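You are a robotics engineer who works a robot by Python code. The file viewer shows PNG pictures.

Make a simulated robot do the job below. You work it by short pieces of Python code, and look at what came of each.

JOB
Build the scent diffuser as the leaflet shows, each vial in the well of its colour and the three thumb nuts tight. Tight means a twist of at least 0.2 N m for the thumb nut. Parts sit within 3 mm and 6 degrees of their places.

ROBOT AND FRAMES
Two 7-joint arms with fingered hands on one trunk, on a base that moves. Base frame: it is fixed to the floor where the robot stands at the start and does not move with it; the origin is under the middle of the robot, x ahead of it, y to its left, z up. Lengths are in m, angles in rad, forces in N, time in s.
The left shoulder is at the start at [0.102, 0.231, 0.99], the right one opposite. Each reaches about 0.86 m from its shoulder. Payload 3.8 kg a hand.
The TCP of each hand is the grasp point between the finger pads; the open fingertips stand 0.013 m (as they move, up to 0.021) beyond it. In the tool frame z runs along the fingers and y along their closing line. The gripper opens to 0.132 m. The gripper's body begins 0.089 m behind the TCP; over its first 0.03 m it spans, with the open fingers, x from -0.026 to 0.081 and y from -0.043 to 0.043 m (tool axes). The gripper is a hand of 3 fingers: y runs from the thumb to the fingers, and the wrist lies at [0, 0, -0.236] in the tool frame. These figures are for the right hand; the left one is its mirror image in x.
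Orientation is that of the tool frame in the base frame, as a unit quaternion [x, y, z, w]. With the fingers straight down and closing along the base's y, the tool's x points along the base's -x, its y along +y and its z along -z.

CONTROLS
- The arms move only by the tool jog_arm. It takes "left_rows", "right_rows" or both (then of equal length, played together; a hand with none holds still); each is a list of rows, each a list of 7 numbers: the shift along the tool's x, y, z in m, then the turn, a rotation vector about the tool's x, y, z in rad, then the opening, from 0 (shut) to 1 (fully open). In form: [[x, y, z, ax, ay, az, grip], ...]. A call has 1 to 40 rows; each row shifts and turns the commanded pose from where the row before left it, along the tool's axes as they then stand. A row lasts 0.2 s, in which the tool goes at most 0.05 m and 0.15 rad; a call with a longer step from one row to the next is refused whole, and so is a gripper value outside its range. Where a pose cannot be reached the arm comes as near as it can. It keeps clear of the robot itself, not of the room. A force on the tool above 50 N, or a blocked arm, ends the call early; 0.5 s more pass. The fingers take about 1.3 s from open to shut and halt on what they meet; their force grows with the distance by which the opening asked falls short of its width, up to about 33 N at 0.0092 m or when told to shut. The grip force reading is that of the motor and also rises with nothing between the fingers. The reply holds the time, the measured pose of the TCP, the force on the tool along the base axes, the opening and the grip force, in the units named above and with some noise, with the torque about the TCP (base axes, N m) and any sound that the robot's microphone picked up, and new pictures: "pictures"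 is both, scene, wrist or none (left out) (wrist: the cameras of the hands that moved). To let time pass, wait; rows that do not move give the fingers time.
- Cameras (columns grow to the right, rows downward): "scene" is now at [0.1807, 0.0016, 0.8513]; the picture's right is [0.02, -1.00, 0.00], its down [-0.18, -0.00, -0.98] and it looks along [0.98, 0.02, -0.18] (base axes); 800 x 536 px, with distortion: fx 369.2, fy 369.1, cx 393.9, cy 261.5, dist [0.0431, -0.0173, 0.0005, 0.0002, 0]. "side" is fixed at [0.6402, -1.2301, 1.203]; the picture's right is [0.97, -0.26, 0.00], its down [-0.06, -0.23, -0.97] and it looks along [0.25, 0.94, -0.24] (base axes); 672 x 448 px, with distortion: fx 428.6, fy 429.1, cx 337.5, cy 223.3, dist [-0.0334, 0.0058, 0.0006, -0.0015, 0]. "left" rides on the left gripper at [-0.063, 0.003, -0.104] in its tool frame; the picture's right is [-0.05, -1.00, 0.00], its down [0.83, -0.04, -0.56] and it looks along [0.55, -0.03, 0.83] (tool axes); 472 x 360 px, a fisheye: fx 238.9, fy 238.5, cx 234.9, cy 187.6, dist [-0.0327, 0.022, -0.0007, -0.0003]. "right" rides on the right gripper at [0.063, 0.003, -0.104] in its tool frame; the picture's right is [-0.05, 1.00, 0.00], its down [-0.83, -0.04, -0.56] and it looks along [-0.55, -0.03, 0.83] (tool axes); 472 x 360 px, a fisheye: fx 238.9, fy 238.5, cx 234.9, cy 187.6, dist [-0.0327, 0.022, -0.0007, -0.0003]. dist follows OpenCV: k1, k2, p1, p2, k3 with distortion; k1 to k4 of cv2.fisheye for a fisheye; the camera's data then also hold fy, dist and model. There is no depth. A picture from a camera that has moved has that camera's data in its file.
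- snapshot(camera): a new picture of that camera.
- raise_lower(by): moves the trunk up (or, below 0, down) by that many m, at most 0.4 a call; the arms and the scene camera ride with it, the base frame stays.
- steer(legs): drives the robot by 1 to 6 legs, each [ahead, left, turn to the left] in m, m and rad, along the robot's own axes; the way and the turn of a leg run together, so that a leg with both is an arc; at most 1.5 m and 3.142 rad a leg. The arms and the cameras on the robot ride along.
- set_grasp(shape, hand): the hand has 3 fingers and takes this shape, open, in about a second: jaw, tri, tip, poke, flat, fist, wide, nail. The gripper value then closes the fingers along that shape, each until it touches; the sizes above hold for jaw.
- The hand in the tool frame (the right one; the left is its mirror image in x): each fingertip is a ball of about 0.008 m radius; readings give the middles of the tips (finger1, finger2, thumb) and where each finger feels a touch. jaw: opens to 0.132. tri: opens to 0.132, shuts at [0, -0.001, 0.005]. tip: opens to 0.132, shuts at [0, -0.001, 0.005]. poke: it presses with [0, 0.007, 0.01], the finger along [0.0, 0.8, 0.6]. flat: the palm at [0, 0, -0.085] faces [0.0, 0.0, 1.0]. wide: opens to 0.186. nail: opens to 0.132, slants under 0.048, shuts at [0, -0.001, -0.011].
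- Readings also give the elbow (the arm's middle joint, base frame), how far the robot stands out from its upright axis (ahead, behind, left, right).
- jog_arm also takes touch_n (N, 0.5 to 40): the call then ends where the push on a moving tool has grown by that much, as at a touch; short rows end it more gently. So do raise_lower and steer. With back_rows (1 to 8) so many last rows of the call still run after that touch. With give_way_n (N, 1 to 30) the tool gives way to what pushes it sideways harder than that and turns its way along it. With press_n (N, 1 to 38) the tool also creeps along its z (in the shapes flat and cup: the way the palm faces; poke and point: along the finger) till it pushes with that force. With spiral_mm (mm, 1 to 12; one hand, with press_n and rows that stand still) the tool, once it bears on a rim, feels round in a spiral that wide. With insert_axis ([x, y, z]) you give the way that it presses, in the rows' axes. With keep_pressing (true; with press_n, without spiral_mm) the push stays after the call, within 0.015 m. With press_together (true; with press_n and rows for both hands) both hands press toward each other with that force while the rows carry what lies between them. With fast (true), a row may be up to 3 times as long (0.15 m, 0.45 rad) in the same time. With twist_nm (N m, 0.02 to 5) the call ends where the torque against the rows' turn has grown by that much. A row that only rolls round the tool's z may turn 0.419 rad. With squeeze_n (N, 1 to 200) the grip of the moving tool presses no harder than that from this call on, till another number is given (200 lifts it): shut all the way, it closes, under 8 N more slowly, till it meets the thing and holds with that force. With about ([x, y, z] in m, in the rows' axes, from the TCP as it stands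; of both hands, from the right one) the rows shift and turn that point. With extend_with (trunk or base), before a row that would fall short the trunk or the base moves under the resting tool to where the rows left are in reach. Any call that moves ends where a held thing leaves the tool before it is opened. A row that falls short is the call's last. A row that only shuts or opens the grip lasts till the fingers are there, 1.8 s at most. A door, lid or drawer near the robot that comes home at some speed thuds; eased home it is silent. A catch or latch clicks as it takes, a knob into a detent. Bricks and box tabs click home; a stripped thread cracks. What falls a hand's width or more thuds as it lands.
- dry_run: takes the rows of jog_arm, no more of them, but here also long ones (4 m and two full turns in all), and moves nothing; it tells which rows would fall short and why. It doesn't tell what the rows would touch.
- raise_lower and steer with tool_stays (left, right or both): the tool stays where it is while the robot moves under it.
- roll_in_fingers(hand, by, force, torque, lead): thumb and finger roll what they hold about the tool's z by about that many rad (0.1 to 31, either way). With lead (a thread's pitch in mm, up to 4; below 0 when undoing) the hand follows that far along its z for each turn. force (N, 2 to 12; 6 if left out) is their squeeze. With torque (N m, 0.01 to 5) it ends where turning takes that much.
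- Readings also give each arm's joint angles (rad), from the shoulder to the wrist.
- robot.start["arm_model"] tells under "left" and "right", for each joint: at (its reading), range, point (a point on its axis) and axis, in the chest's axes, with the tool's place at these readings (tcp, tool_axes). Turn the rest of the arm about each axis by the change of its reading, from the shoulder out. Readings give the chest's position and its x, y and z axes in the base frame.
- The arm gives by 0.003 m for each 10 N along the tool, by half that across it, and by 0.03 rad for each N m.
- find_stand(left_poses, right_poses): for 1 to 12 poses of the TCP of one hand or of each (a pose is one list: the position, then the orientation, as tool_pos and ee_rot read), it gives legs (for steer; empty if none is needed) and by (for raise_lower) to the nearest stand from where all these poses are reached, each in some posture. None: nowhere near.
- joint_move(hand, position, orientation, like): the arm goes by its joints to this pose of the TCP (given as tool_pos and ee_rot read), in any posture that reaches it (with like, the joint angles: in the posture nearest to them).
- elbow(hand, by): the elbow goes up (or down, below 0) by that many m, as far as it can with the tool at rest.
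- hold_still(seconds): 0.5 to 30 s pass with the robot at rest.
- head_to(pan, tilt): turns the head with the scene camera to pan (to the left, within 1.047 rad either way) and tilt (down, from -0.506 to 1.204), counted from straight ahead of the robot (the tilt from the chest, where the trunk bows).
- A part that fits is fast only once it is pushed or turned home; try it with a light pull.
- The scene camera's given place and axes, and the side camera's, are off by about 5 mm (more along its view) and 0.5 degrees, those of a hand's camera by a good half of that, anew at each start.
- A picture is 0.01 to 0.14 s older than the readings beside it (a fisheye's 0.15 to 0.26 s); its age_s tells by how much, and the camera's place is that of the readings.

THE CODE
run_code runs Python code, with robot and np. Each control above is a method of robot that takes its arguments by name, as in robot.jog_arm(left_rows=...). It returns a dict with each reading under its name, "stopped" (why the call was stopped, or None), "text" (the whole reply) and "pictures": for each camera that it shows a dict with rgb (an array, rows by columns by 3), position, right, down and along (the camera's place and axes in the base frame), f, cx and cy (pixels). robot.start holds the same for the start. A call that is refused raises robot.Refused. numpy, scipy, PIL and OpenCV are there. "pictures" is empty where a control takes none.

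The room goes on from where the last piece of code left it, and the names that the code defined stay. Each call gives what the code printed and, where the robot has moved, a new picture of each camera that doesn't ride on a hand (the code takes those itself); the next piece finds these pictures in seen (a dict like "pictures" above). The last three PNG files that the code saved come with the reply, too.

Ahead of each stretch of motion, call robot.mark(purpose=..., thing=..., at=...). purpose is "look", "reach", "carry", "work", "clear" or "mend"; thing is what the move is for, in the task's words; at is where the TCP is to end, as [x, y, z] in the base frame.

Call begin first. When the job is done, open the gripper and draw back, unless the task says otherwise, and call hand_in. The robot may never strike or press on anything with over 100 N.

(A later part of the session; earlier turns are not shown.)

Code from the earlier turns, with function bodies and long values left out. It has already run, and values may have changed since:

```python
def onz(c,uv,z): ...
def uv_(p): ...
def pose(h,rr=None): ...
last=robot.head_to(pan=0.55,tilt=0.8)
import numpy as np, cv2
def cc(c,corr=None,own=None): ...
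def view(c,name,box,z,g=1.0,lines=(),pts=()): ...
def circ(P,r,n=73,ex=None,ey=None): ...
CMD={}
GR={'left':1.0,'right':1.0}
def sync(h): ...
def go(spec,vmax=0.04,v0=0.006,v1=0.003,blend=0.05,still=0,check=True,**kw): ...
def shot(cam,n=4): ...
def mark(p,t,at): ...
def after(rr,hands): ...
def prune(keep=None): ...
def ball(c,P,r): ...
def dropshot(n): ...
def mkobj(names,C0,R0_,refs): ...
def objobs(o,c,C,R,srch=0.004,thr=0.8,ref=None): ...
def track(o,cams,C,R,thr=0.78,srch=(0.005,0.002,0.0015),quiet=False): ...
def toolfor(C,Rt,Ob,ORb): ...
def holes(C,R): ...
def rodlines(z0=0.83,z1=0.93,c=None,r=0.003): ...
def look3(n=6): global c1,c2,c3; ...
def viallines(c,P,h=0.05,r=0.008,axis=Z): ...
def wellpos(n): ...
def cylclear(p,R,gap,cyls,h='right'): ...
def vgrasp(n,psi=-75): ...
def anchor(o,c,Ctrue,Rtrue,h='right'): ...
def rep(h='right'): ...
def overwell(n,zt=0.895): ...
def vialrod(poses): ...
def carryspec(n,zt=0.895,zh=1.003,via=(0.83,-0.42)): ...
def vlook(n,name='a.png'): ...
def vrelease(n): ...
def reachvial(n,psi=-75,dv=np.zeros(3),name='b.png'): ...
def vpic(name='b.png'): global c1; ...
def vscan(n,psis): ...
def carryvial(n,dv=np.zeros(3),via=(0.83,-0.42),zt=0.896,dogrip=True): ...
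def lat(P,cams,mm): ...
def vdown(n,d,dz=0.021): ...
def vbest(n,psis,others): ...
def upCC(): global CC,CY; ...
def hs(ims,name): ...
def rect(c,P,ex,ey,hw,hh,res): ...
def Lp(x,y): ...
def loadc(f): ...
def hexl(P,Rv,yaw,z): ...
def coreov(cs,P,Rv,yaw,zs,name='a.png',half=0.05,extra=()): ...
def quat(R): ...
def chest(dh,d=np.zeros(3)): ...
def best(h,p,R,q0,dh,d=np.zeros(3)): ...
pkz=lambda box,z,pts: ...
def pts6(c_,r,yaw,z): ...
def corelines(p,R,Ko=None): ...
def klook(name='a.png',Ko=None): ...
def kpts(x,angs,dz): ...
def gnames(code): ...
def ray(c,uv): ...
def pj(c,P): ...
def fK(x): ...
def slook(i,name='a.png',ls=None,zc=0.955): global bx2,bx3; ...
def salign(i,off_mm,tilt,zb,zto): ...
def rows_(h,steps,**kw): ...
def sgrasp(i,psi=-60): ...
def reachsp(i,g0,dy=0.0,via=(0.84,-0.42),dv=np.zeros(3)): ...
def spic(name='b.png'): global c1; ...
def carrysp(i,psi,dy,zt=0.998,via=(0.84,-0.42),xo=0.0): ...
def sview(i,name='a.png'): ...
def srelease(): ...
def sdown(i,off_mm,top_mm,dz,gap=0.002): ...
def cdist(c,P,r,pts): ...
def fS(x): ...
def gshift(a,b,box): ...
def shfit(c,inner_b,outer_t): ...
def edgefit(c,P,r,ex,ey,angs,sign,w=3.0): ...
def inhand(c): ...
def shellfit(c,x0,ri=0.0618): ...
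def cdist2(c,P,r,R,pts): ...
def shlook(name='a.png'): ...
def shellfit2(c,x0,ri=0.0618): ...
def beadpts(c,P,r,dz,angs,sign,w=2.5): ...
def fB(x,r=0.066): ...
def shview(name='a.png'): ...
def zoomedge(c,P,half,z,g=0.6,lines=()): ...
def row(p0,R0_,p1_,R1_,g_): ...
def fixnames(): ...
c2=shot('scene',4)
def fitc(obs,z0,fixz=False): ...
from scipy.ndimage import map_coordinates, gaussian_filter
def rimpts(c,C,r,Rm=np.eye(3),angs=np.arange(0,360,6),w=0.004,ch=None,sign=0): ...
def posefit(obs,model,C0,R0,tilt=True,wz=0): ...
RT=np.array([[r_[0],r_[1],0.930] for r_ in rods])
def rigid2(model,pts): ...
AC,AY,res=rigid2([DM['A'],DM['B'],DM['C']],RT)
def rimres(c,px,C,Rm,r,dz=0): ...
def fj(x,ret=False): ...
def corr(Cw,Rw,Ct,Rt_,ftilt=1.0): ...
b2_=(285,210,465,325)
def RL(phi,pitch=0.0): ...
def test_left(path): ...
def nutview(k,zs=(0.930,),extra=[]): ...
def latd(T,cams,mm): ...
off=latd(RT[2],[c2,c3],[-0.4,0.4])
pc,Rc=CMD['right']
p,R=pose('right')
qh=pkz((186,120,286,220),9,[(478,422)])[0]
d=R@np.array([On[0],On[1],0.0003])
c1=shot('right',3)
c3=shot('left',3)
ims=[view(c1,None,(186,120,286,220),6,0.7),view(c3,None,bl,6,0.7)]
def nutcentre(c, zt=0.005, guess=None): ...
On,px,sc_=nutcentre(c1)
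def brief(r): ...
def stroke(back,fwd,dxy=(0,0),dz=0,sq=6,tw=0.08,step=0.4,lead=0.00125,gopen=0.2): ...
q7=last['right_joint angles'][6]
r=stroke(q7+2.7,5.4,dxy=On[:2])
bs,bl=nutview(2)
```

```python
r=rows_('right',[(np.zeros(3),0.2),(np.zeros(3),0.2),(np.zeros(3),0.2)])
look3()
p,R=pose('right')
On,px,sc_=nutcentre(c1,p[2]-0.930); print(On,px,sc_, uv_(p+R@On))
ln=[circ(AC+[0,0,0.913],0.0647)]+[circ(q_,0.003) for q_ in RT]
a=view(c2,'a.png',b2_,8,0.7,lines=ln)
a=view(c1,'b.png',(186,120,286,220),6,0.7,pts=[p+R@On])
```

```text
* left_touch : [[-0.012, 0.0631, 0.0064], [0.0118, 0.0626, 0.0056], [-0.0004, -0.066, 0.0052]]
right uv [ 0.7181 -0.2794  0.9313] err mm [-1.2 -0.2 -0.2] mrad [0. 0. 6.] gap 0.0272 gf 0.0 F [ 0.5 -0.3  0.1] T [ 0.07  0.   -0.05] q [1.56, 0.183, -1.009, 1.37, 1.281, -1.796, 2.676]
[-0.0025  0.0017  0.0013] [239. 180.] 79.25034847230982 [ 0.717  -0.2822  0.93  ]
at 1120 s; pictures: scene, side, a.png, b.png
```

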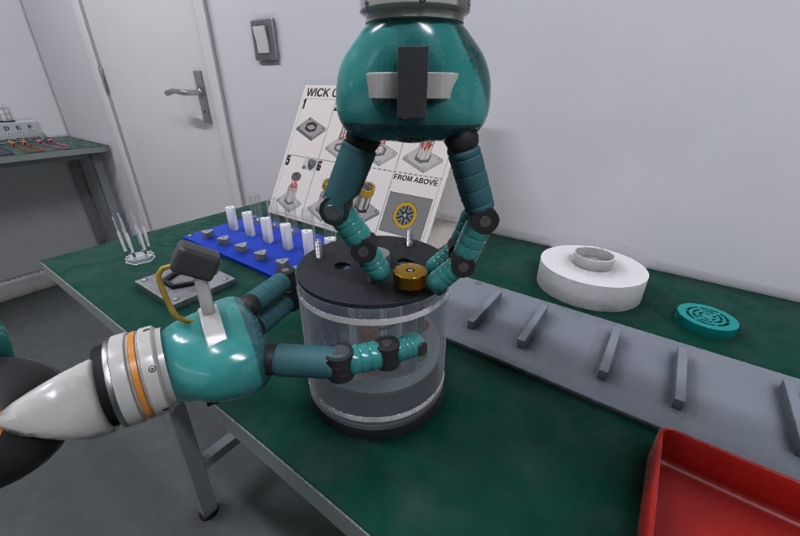

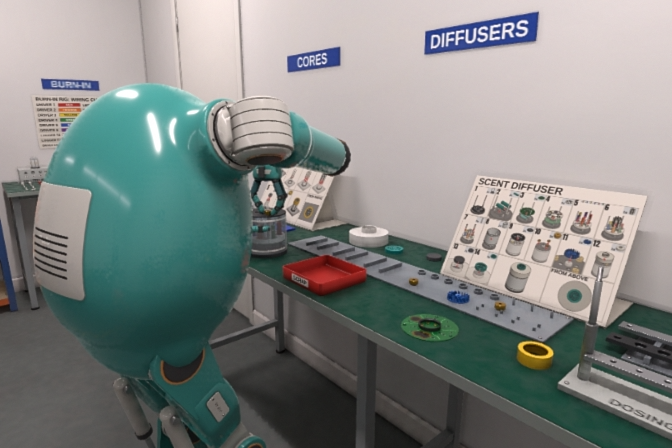

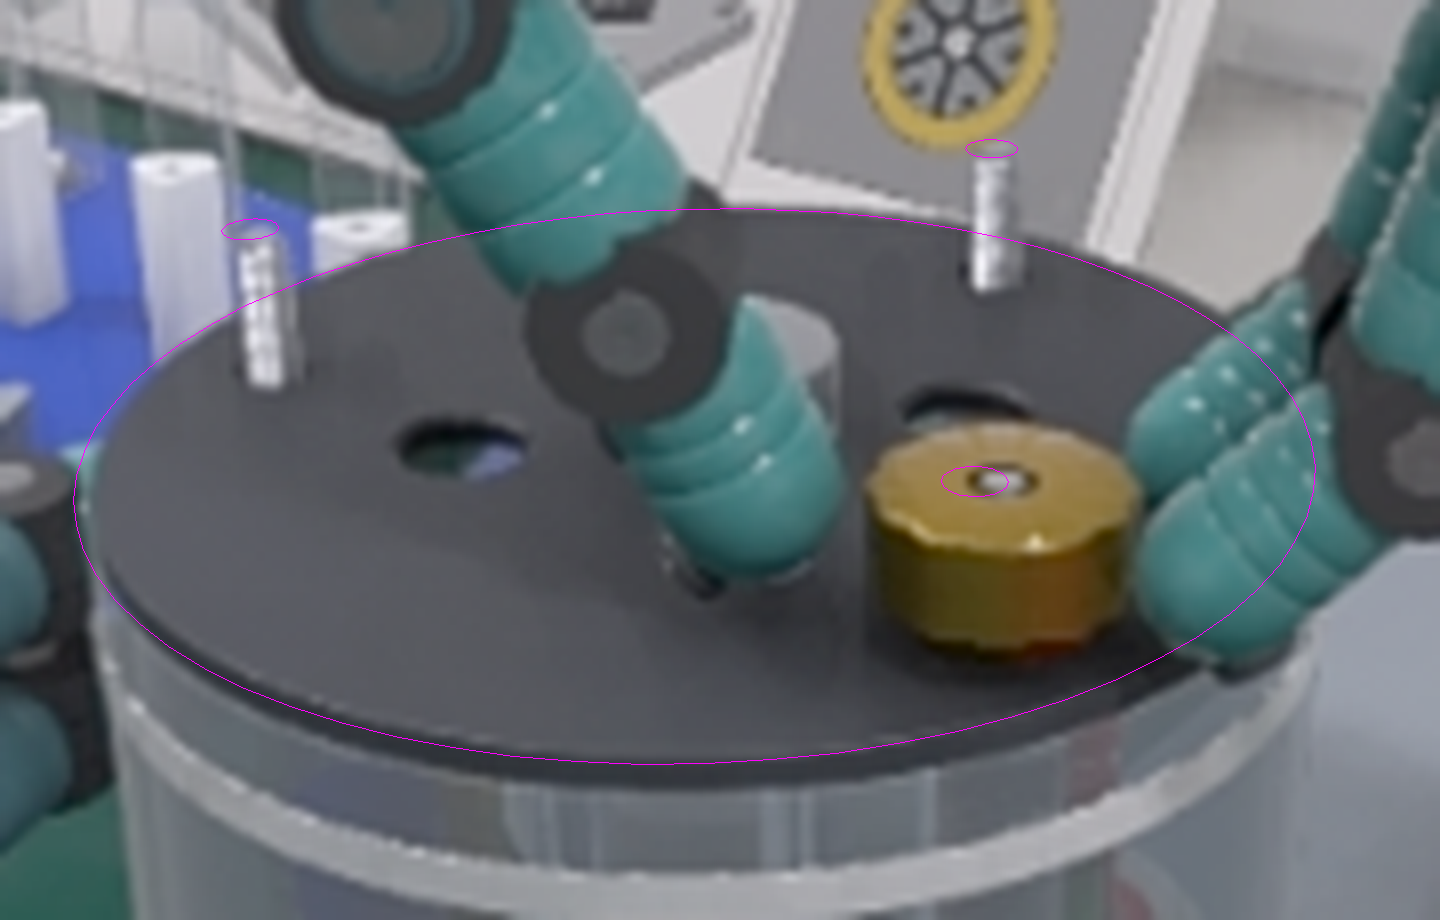

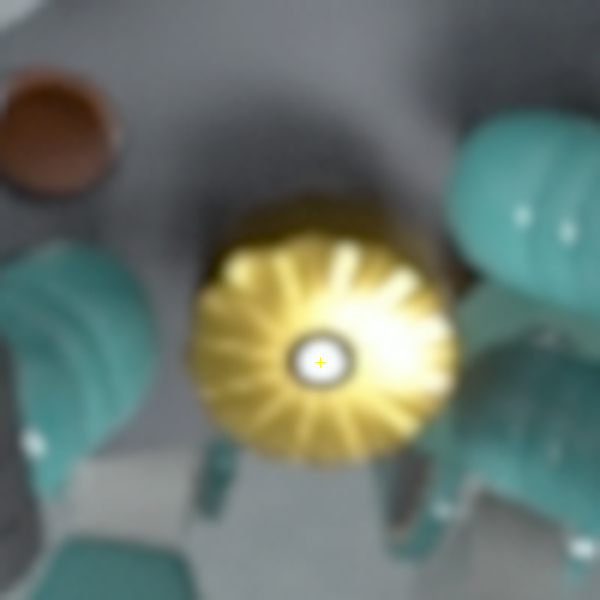

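```python
def stroke(back,fwd,dxy=(0,0),dz=0,sq=6,tw=0.08,step=0.4,lead=0.00125,gopen=0.2,ab=(0,0.001,0)):
    rows=[]
    if GR['right']==0 and back>0: rows.append([0,0,0,0,0,0,gopen])
    if np.hypot(*dxy)>0.0004 or abs(dz)>0.0002: rows.append([dxy[0],dxy[1],dz,0,0,0,gopen])
    n=int(np.ceil(back/0.41)) if back>0 else 0
    rows+=[[0,0,0,0,0,-back/max(n,1),gopen]]*n
    rows.append([0,0,0,0,0,0,0])
    n=int(np.ceil(fwd/step))
    rows+=[[0,0,lead*fwd/n/(2*np.pi),0,0,fwd/n,0]]*n
    r=robot.jog_arm(right_rows=rows,squeeze_n=sq,twist_nm=tw,about=list(ab))
    GR['right']=0
    brief(r); after(r,[]); sync('right')
    return r
q7=last['right_joint angles'][6]
r=stroke(q7+2.6,5.0,dxy=(On[0],On[1]-0.001),dz=-0.0005)
bs,bl=nutview(2)
```

```text
stopped: None | T [0.0, 0.03, 0.0] F [0.6, 0.8, 2.9] z 0.9323 q7 2.419 gap 0.0169 gf 6.0 | left F [0.4, 0.2, 0.2] T [0.01, -0.02, 0.01] []
  * left_touch : [[-0.0124, 0.0635, 0.0045], [0.0116, 0.0636, 0.0054], [-0.0002, -0.0658, 0.0055]]
  * right_touch : [[0.0066, 0.0107, 0.0048], [-0.0068, 0.0099, 0.0047], [-0.0001, -0.0097, 0.0038]]
at 1131 s; pictures: scene, side, a.png, b.png
```

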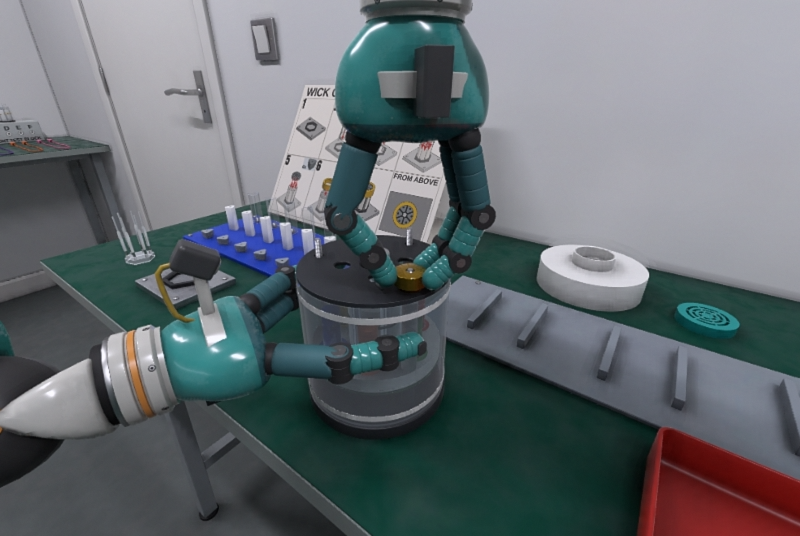

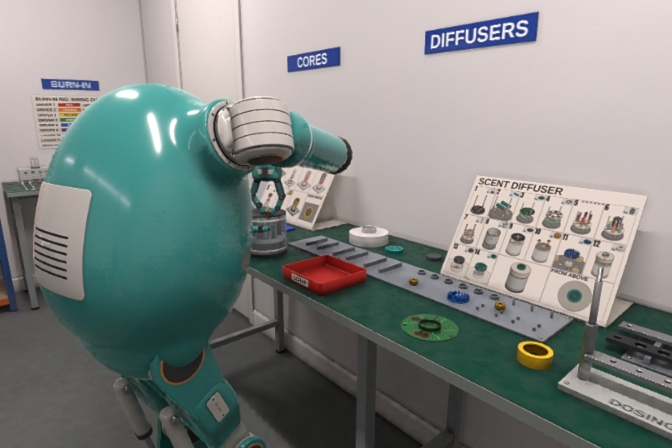

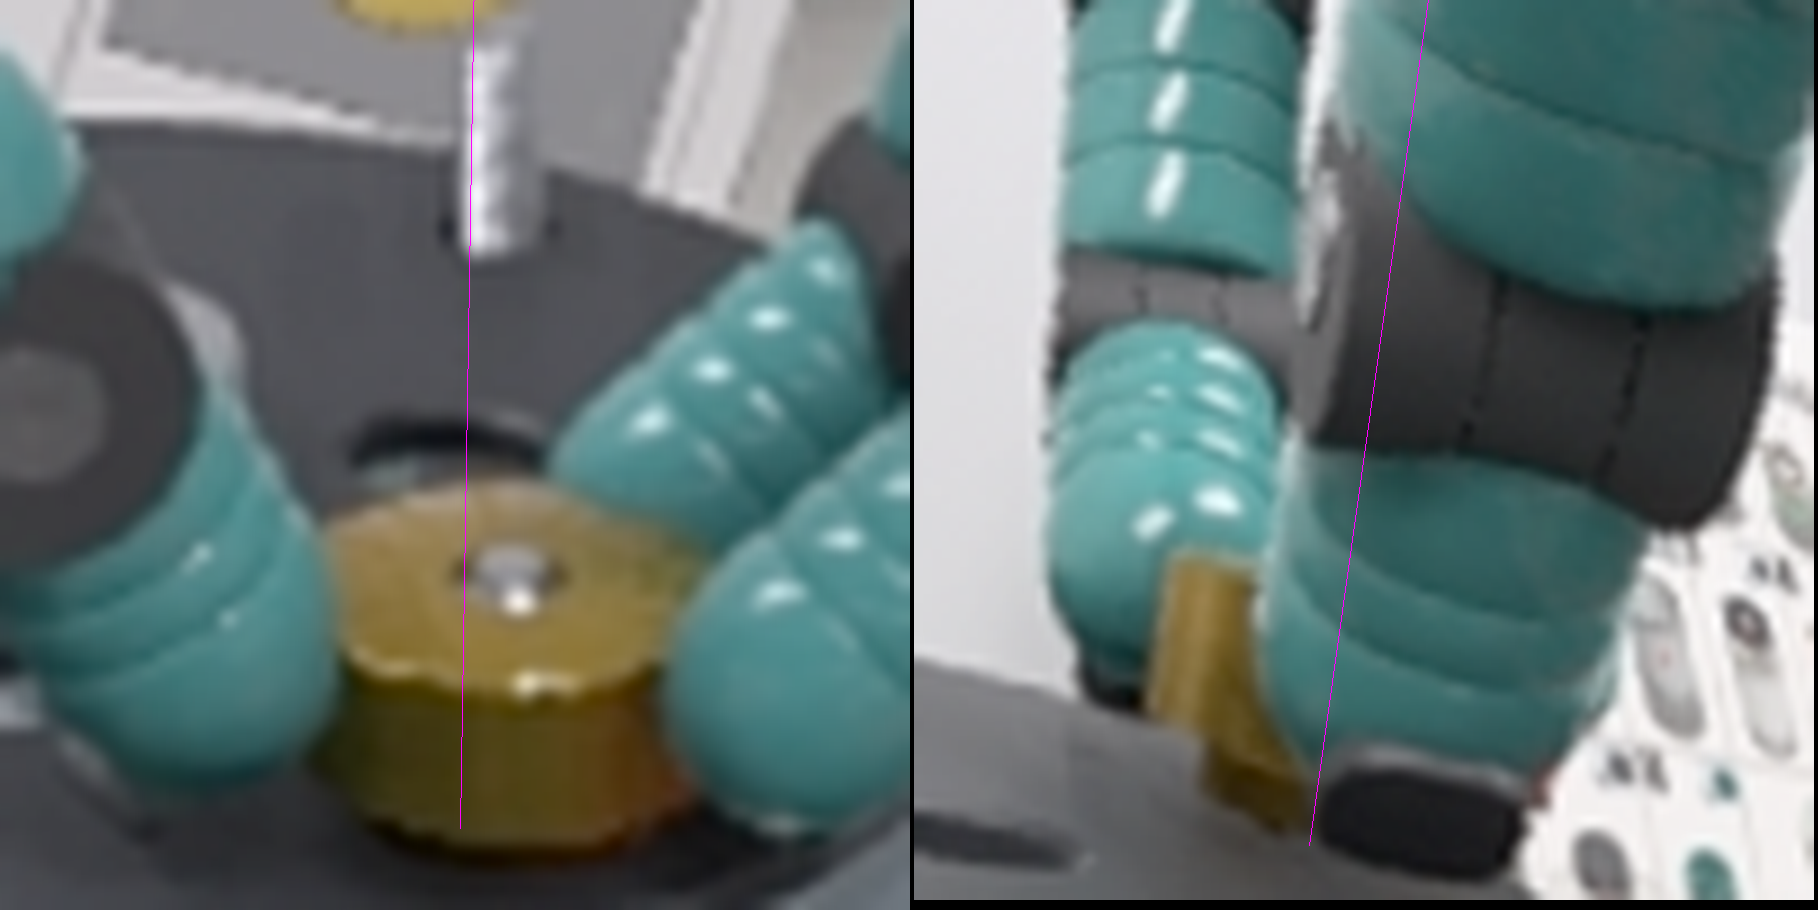

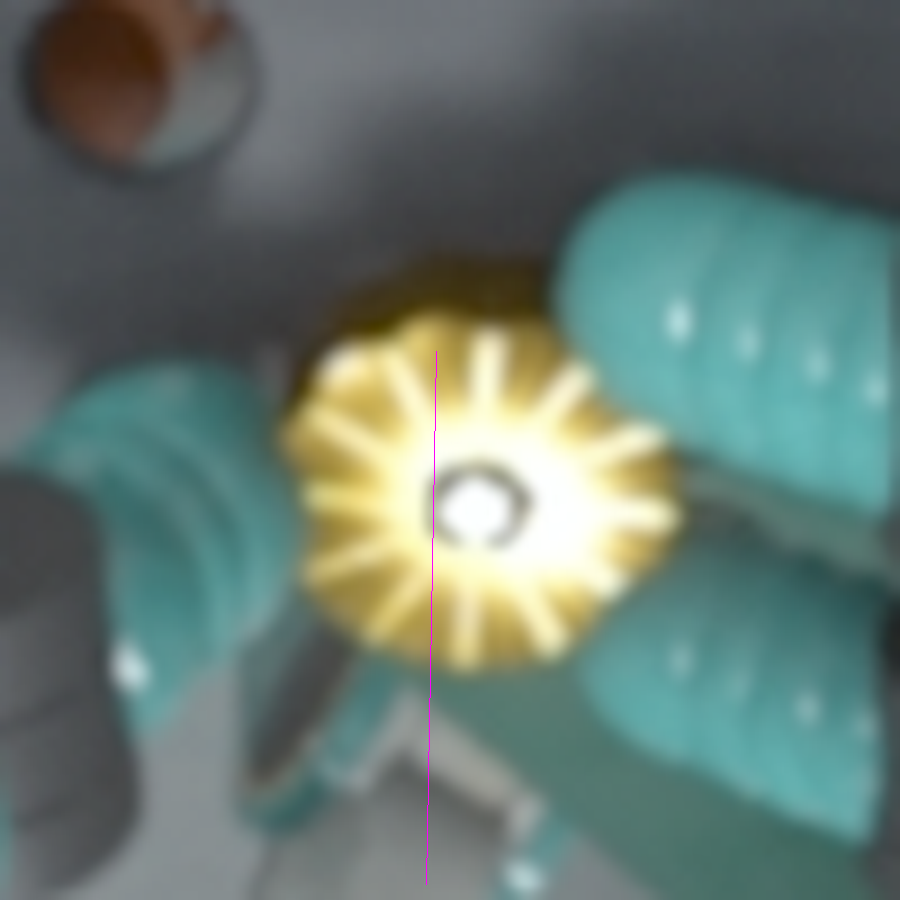

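```python
q7=last['right_joint angles'][6]
r=stroke(q7+2.4,4.6,dz=-0.0005,step=0.3)
print(r['text'].split('\n')[-3:])
bs,bl=nutview(2)
```

```text
stopped: None | T [-0.04, 0.04, 0.01] F [-2.1, -1.1, 0.6] z 0.9304 q7 2.197 gap 0.0133 gf 5.8 | left F [-0.7, -1.1, 0.0] T [-0.03, 0.0, 0.04] []
  * left_touch : [[-0.012, 0.0632, 0.0056], [0.0122, 0.063, 0.0062], [-0.0003, -0.0658, 0.0048]]
  * right_touch : [[0.0086, 0.0106, 0.0075], [-0.009, 0.0085, 0.0033], [0.001, -0.0094, 0.0029]]
['chest position: [0.521, -0.3085, 1.171]', 'chest axes: [[0.7391, 0.6439, -0.1976], [-0.6569, 0.754, 0.0], [0.149, 0.1299, 0.9803]]', 'head pan, tilt: [0.368, 0.45]']
at 1139 s; pictures: scene, side, a.png, b.png
```

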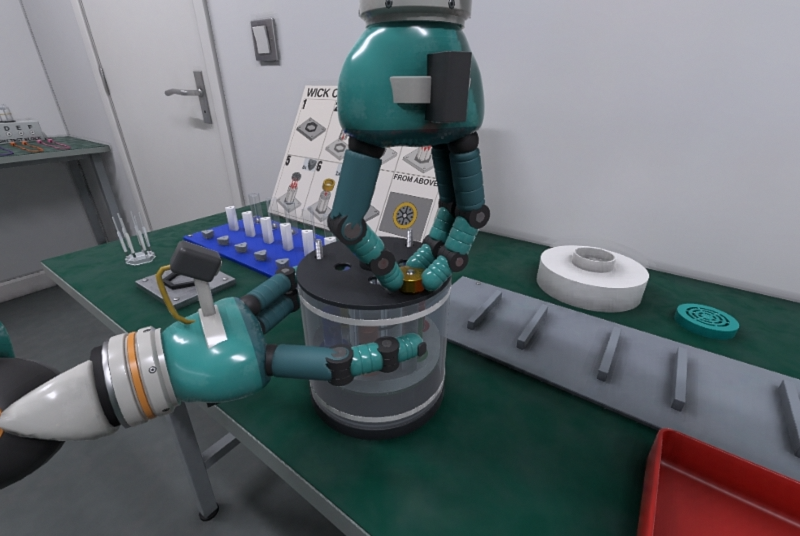

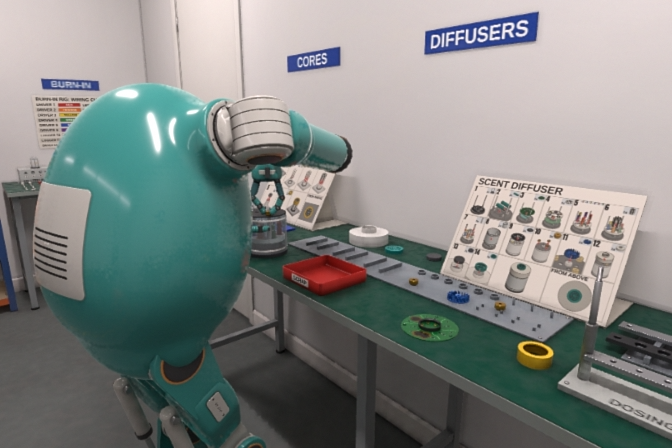

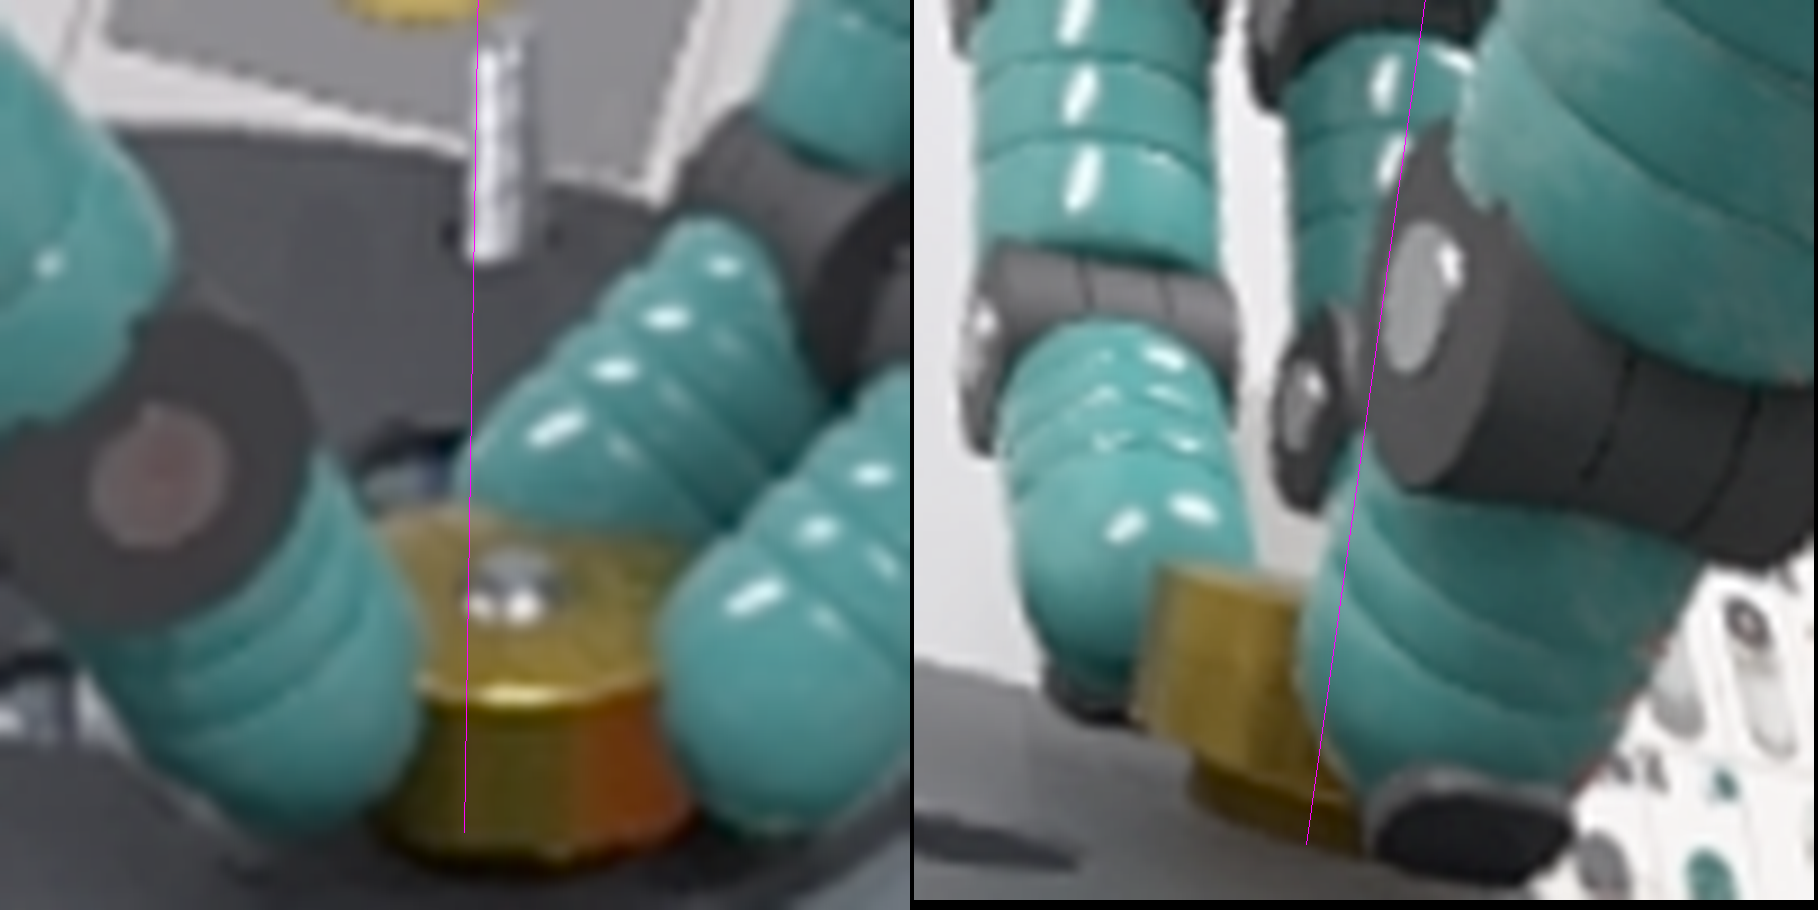

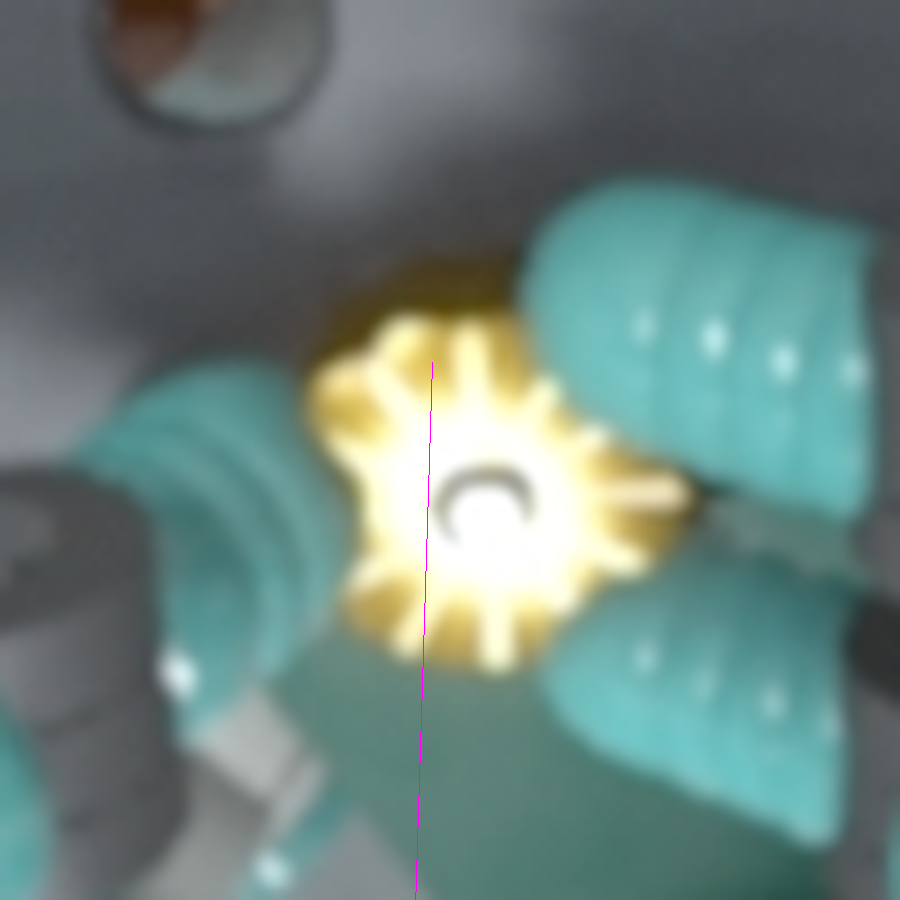

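```python
q7=last['right_joint angles'][6]
r=stroke(q7+2.7,4.8,dz=-0.0005,step=0.25,sq=8,tw=0.08)
bs,bl=nutview(2)
```

```text
stopped: None | T [0.02, 0.0, 0.08] F [-0.9, -0.2, 0.7] z 0.9305 q7 2.107 gap 0.0148 gf 7.3 | left F [-0.1, 0.7, 0.2] T [0.01, 0.02, 0.01] []
  * left_touch : [[-0.0118, 0.0634, 0.0063], [0.0128, 0.0626, 0.0056], [-0.0004, -0.0658, 0.0046]]
  * right_touch : [[0.0077, 0.0091, 0.0045], [-0.0095, 0.0093, 0.0059], [0.0013, -0.0095, 0.0029]]
at 1149 s; pictures: scene, side, a.png, b.png
```

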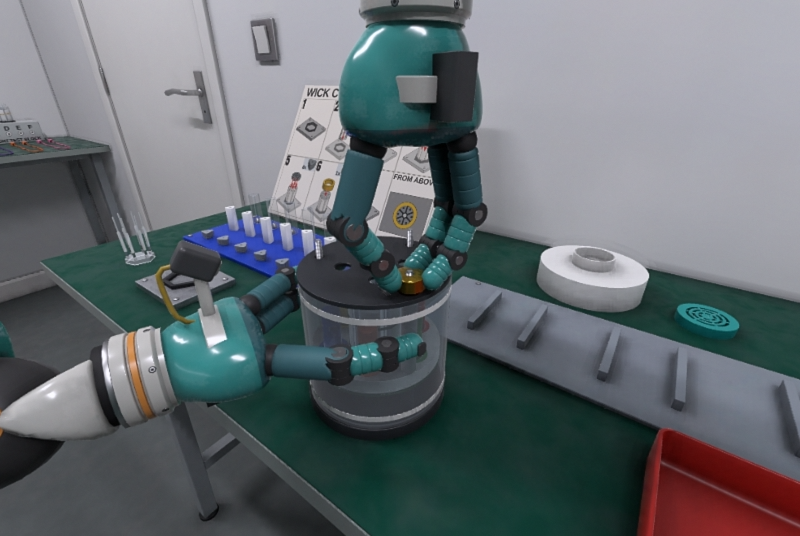

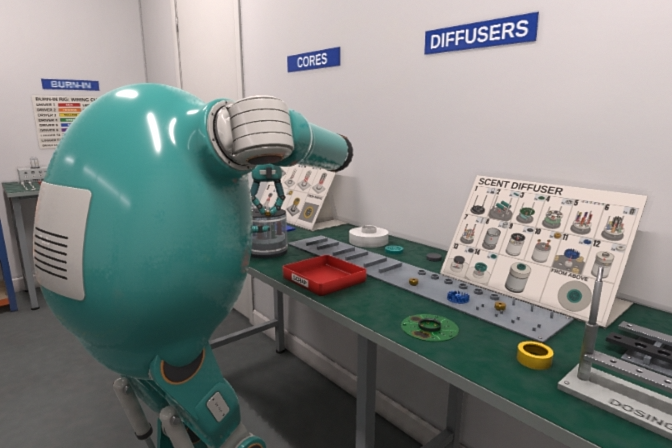

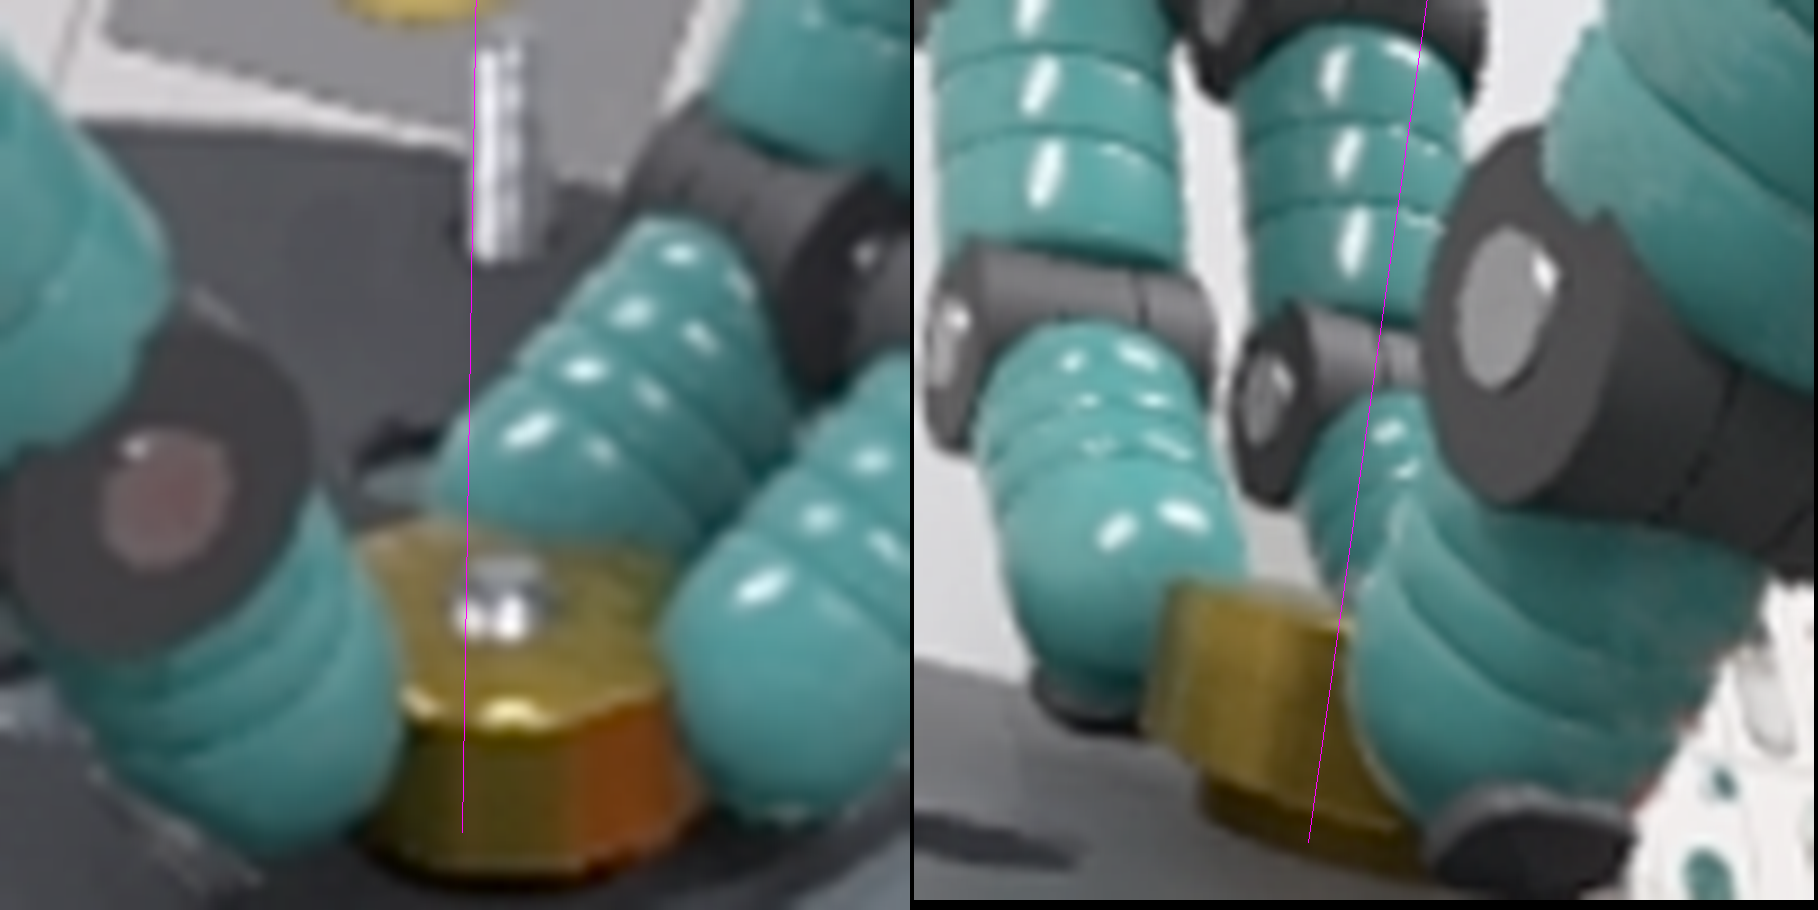

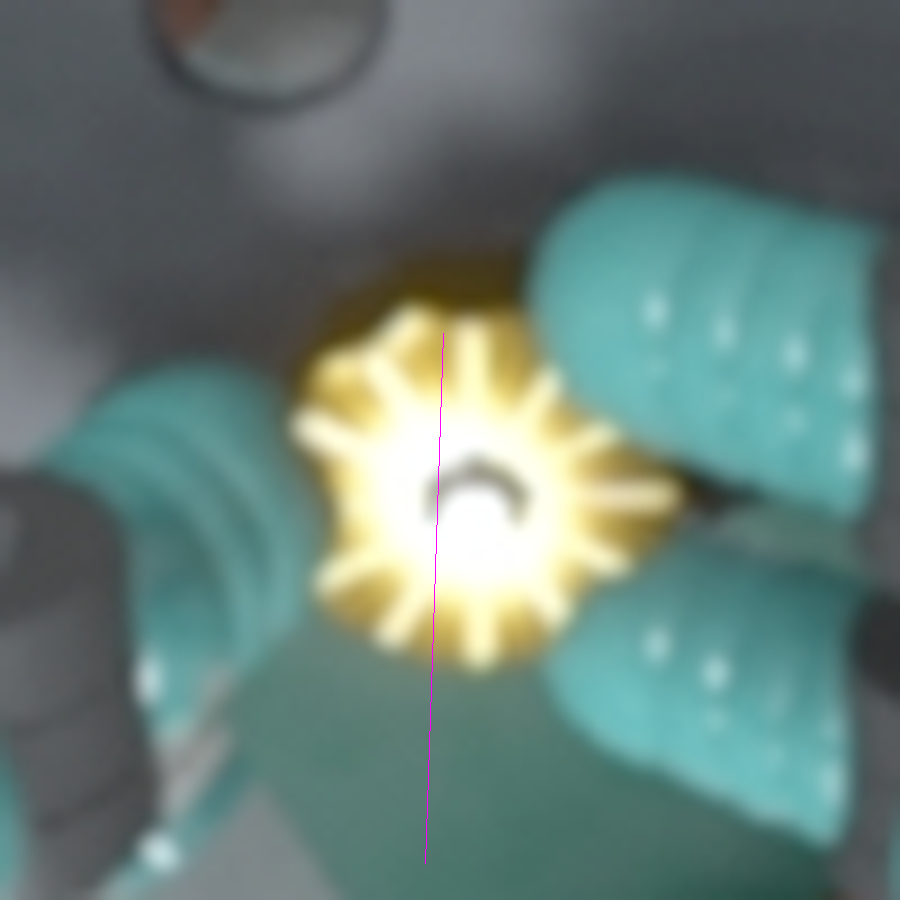

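```python
r=robot.snapshot(camera='right')
print([k for k in r.keys()])
def meanT(n=8):
    T=[];F=[];TL=[]
    for i in range(n):
        r=robot.snapshot(camera='right')
        if 'right_wrist_torque' not in r: r=robot.hold_still(seconds=0.5)
        T.append(r['right_wrist_torque']);F.append(r['right_force']);TL.append(r['left_wrist_torque'])
    T=np.array(T); print('T',T.mean(0).round(3),'sd',T.std(0).round(3),'F',np.mean(F,0).round(2),'left T',np.mean(TL,0).round(3))
    return T.mean(0),np.mean(F,0)
meanT(8)
```

```text
['stopped', 'text', 'taken', 'pictures']
T [ 0.01  -0.008  0.065] sd [0.026 0.015 0.014] F [-0.74 -0.36 -0.08] left T [ 0.001 -0.01  -0.02 ]
at 1153 s; pictures: scene, side
```

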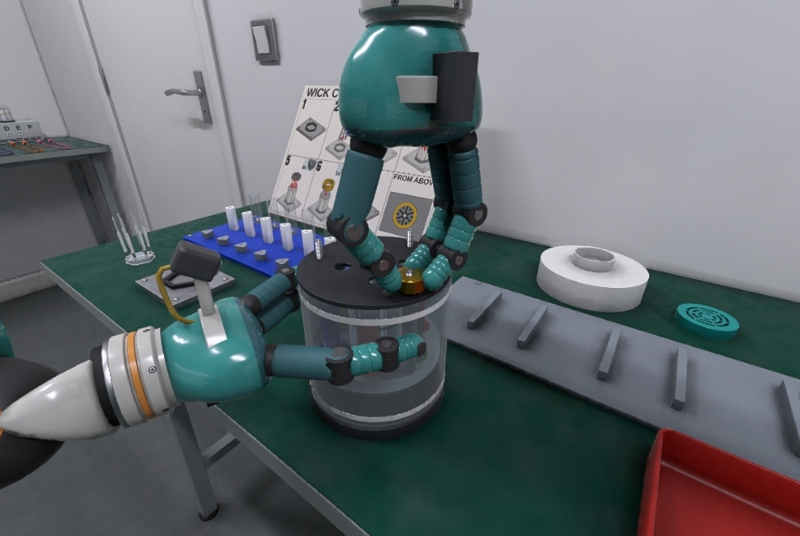

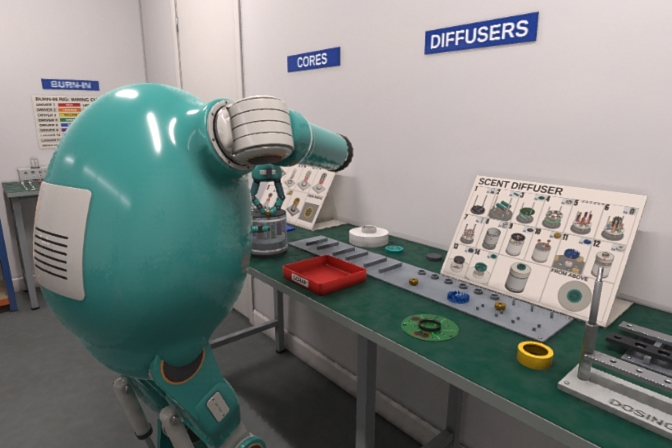

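```python
def tighten(ang,tw,sq=22,step=0.06):
    n=int(np.ceil(ang/step))
    rows=[[0,0,0,0,0,0,0]]+[[0,0,0,0,0,ang/n,0]]*n
    r=robot.jog_arm(right_rows=rows,squeeze_n=sq,twist_nm=tw,about=[0,0.001,0])
    GR['right']=0
    brief(r); after(r,[]); sync('right')
    return r
r=tighten(0.78,0.22)
meanT(3)
bs,bl=nutview(2)
```

```text
stopped: None | T [-0.03, -0.02, 0.07] F [-1.7, 0.9, -0.1] z 0.9303 q7 2.869 gap 0.0127 gf 22.1 | left F [-0.4, 0.0, 0.3] T [-0.01, -0.01, -0.04] []
  * left_touch : [[-0.0122, 0.0637, 0.0052], [0.0117, 0.0634, 0.0064], [-0.0002, -0.0661, 0.0053]]
  * right_touch : [[0.0091, 0.0103, 0.0052], [-0.0093, 0.0089, 0.0046], [0.0011, -0.0096, 0.0033]]
T [-0.003 -0.013  0.133] sd [0.017 0.029 0.005] F [-0.67  1.03  0.3 ] left T [ 0.04  -0.003 -0.037]
at 1158 s; pictures: scene, side, a.png, b.png
```

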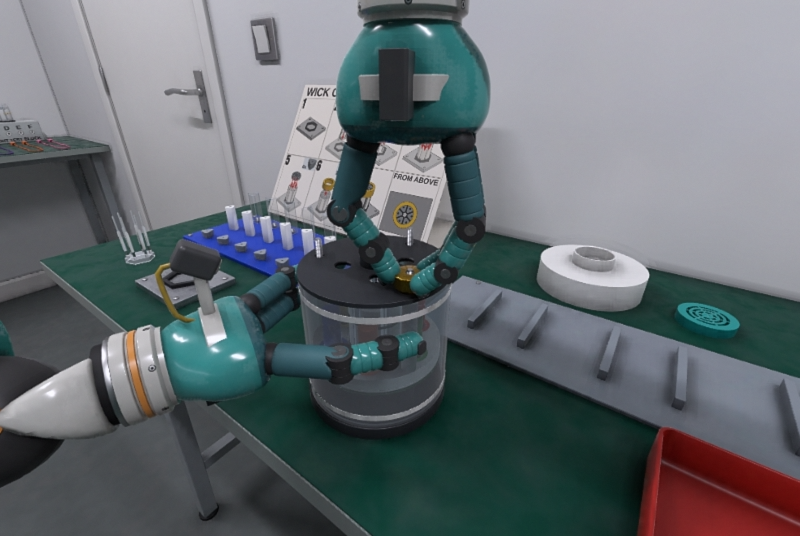

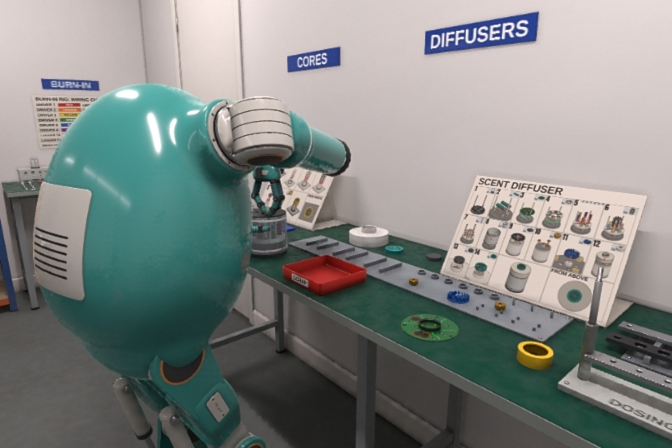

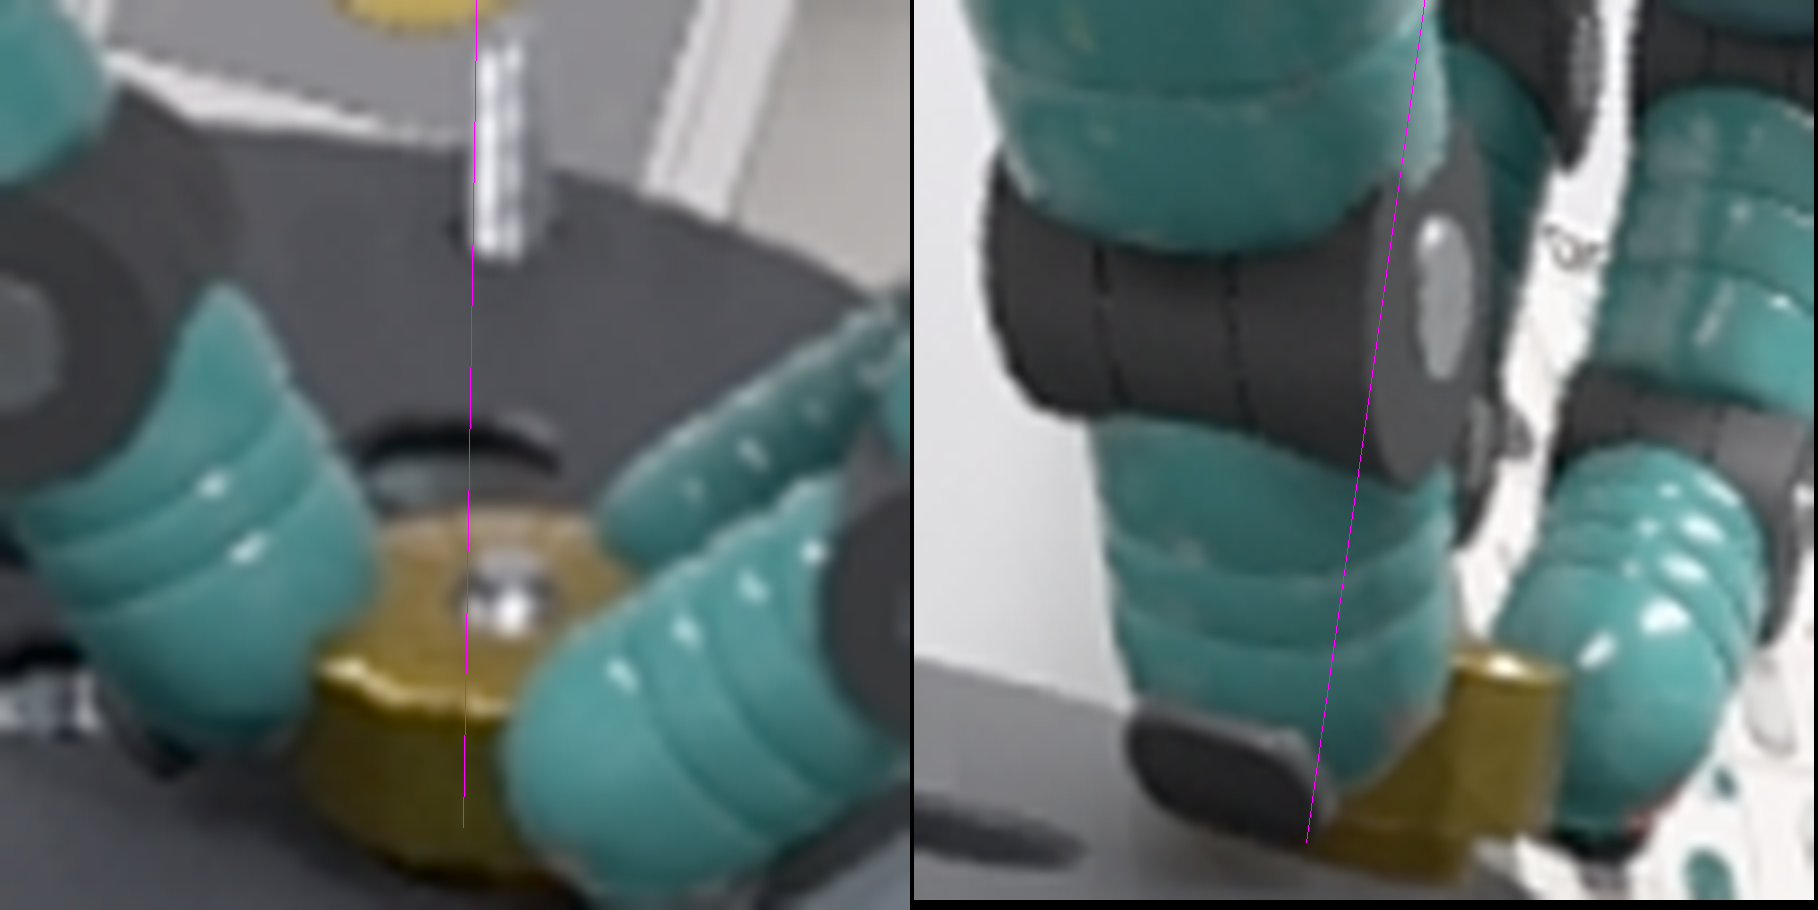

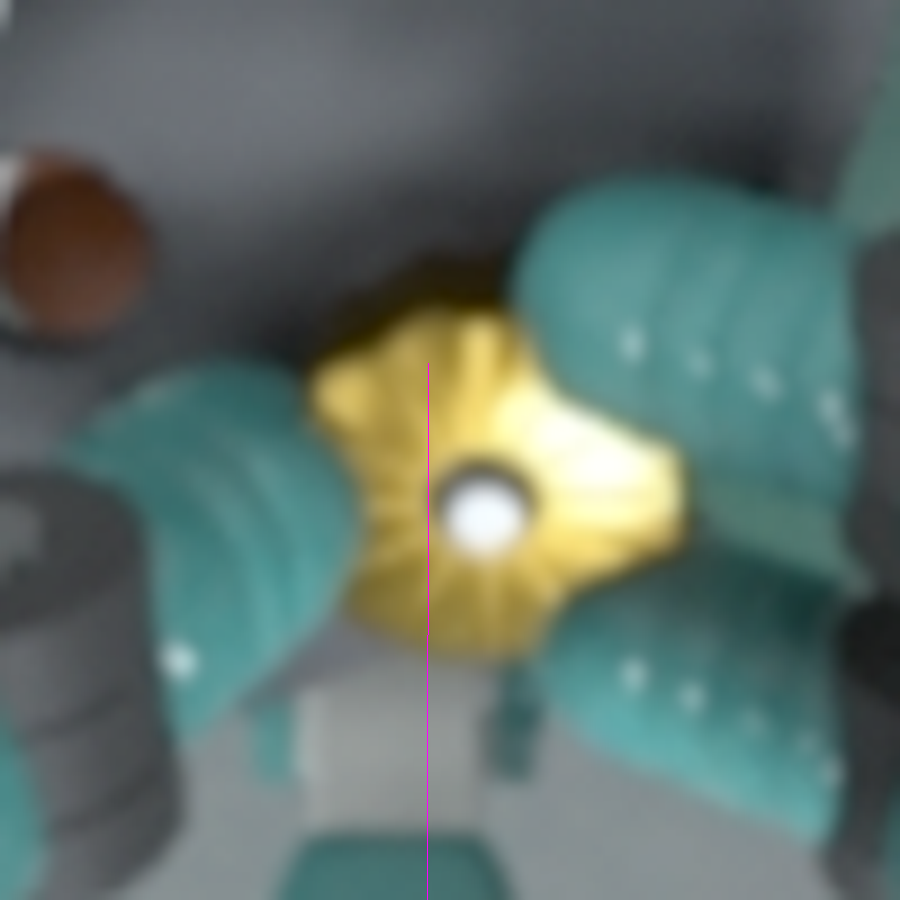

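```python
def goback(ang,dxy=(0,0),dz=0,gopen=0.2):
    rows=[[0,0,0,0,0,0,gopen]] if GR['right']==0 else []
    n=int(np.ceil(ang/0.41))
    rows+=[[0,0,0,0,0,-ang/n,gopen] for i in range(n)]
    rows[-n][0]+=dxy[0]; rows[-n][1]+=dxy[1]; rows[-n][2]+=dz
    r=robot.jog_arm(right_rows=rows,about=[0,0.001,0])
    GR['right']=gopen
    brief(r); after(r,[]); sync('right')
    return r
r=goback(3.6)
r=tighten(3.4,0.28,step=0.12)
meanT(3)
bs,bl=nutview(2)
```

```text
stopped: None | T [0.02, -0.03, -0.01] F [0.5, -0.2, -0.6] z 0.9306 q7 -0.698 gap 0.0273 gf 0.0 | left F [-0.6, -0.9, 0.1] T [0.04, -0.04, -0.04] []
  * left_touch : [[-0.0128, 0.063, 0.0055], [0.0118, 0.0627, 0.0062], [0.0004, -0.0658, 0.0048]]
stopped: stopped in row 15 (right hand): the torque grew by the amount asked; the commanded pose is now the measured one | T [0.0, 0.02, 0.18] F [-0.9, -0.4, -0.2] z 0.93 q7 0.806 gap 0.0173 gf 21.7 | left F [0.3, -0.7, -0.2] T [0.03, -0.04, -0.05] []
STOPPED: stopped in row 15 (right hand): the torque grew by the amount asked; the commanded pose is now the measured one
  * left_touch : [[-0.0116, 0.0632, 0.0048], [0.0123, 0.0631, 0.0054], [0.0004, -0.0659, 0.0049]]
  * right_touch : [[0.008, 0.0091, 0.0035], [-0.0075, 0.0111, 0.0049], [0.0012, -0.011, 0.003]]
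  * stopped in row 15 (right hand) : the torque grew by the amount asked; the commanded pose is now the measured one
T [ 0.003 -0.013  0.16 ] sd [0.012 0.025 0.014] F [-0.53  0.17 -0.07] left T [ 0.023 -0.017 -0.093]
at 1169 s; pictures: scene, side, a.png, b.png
```

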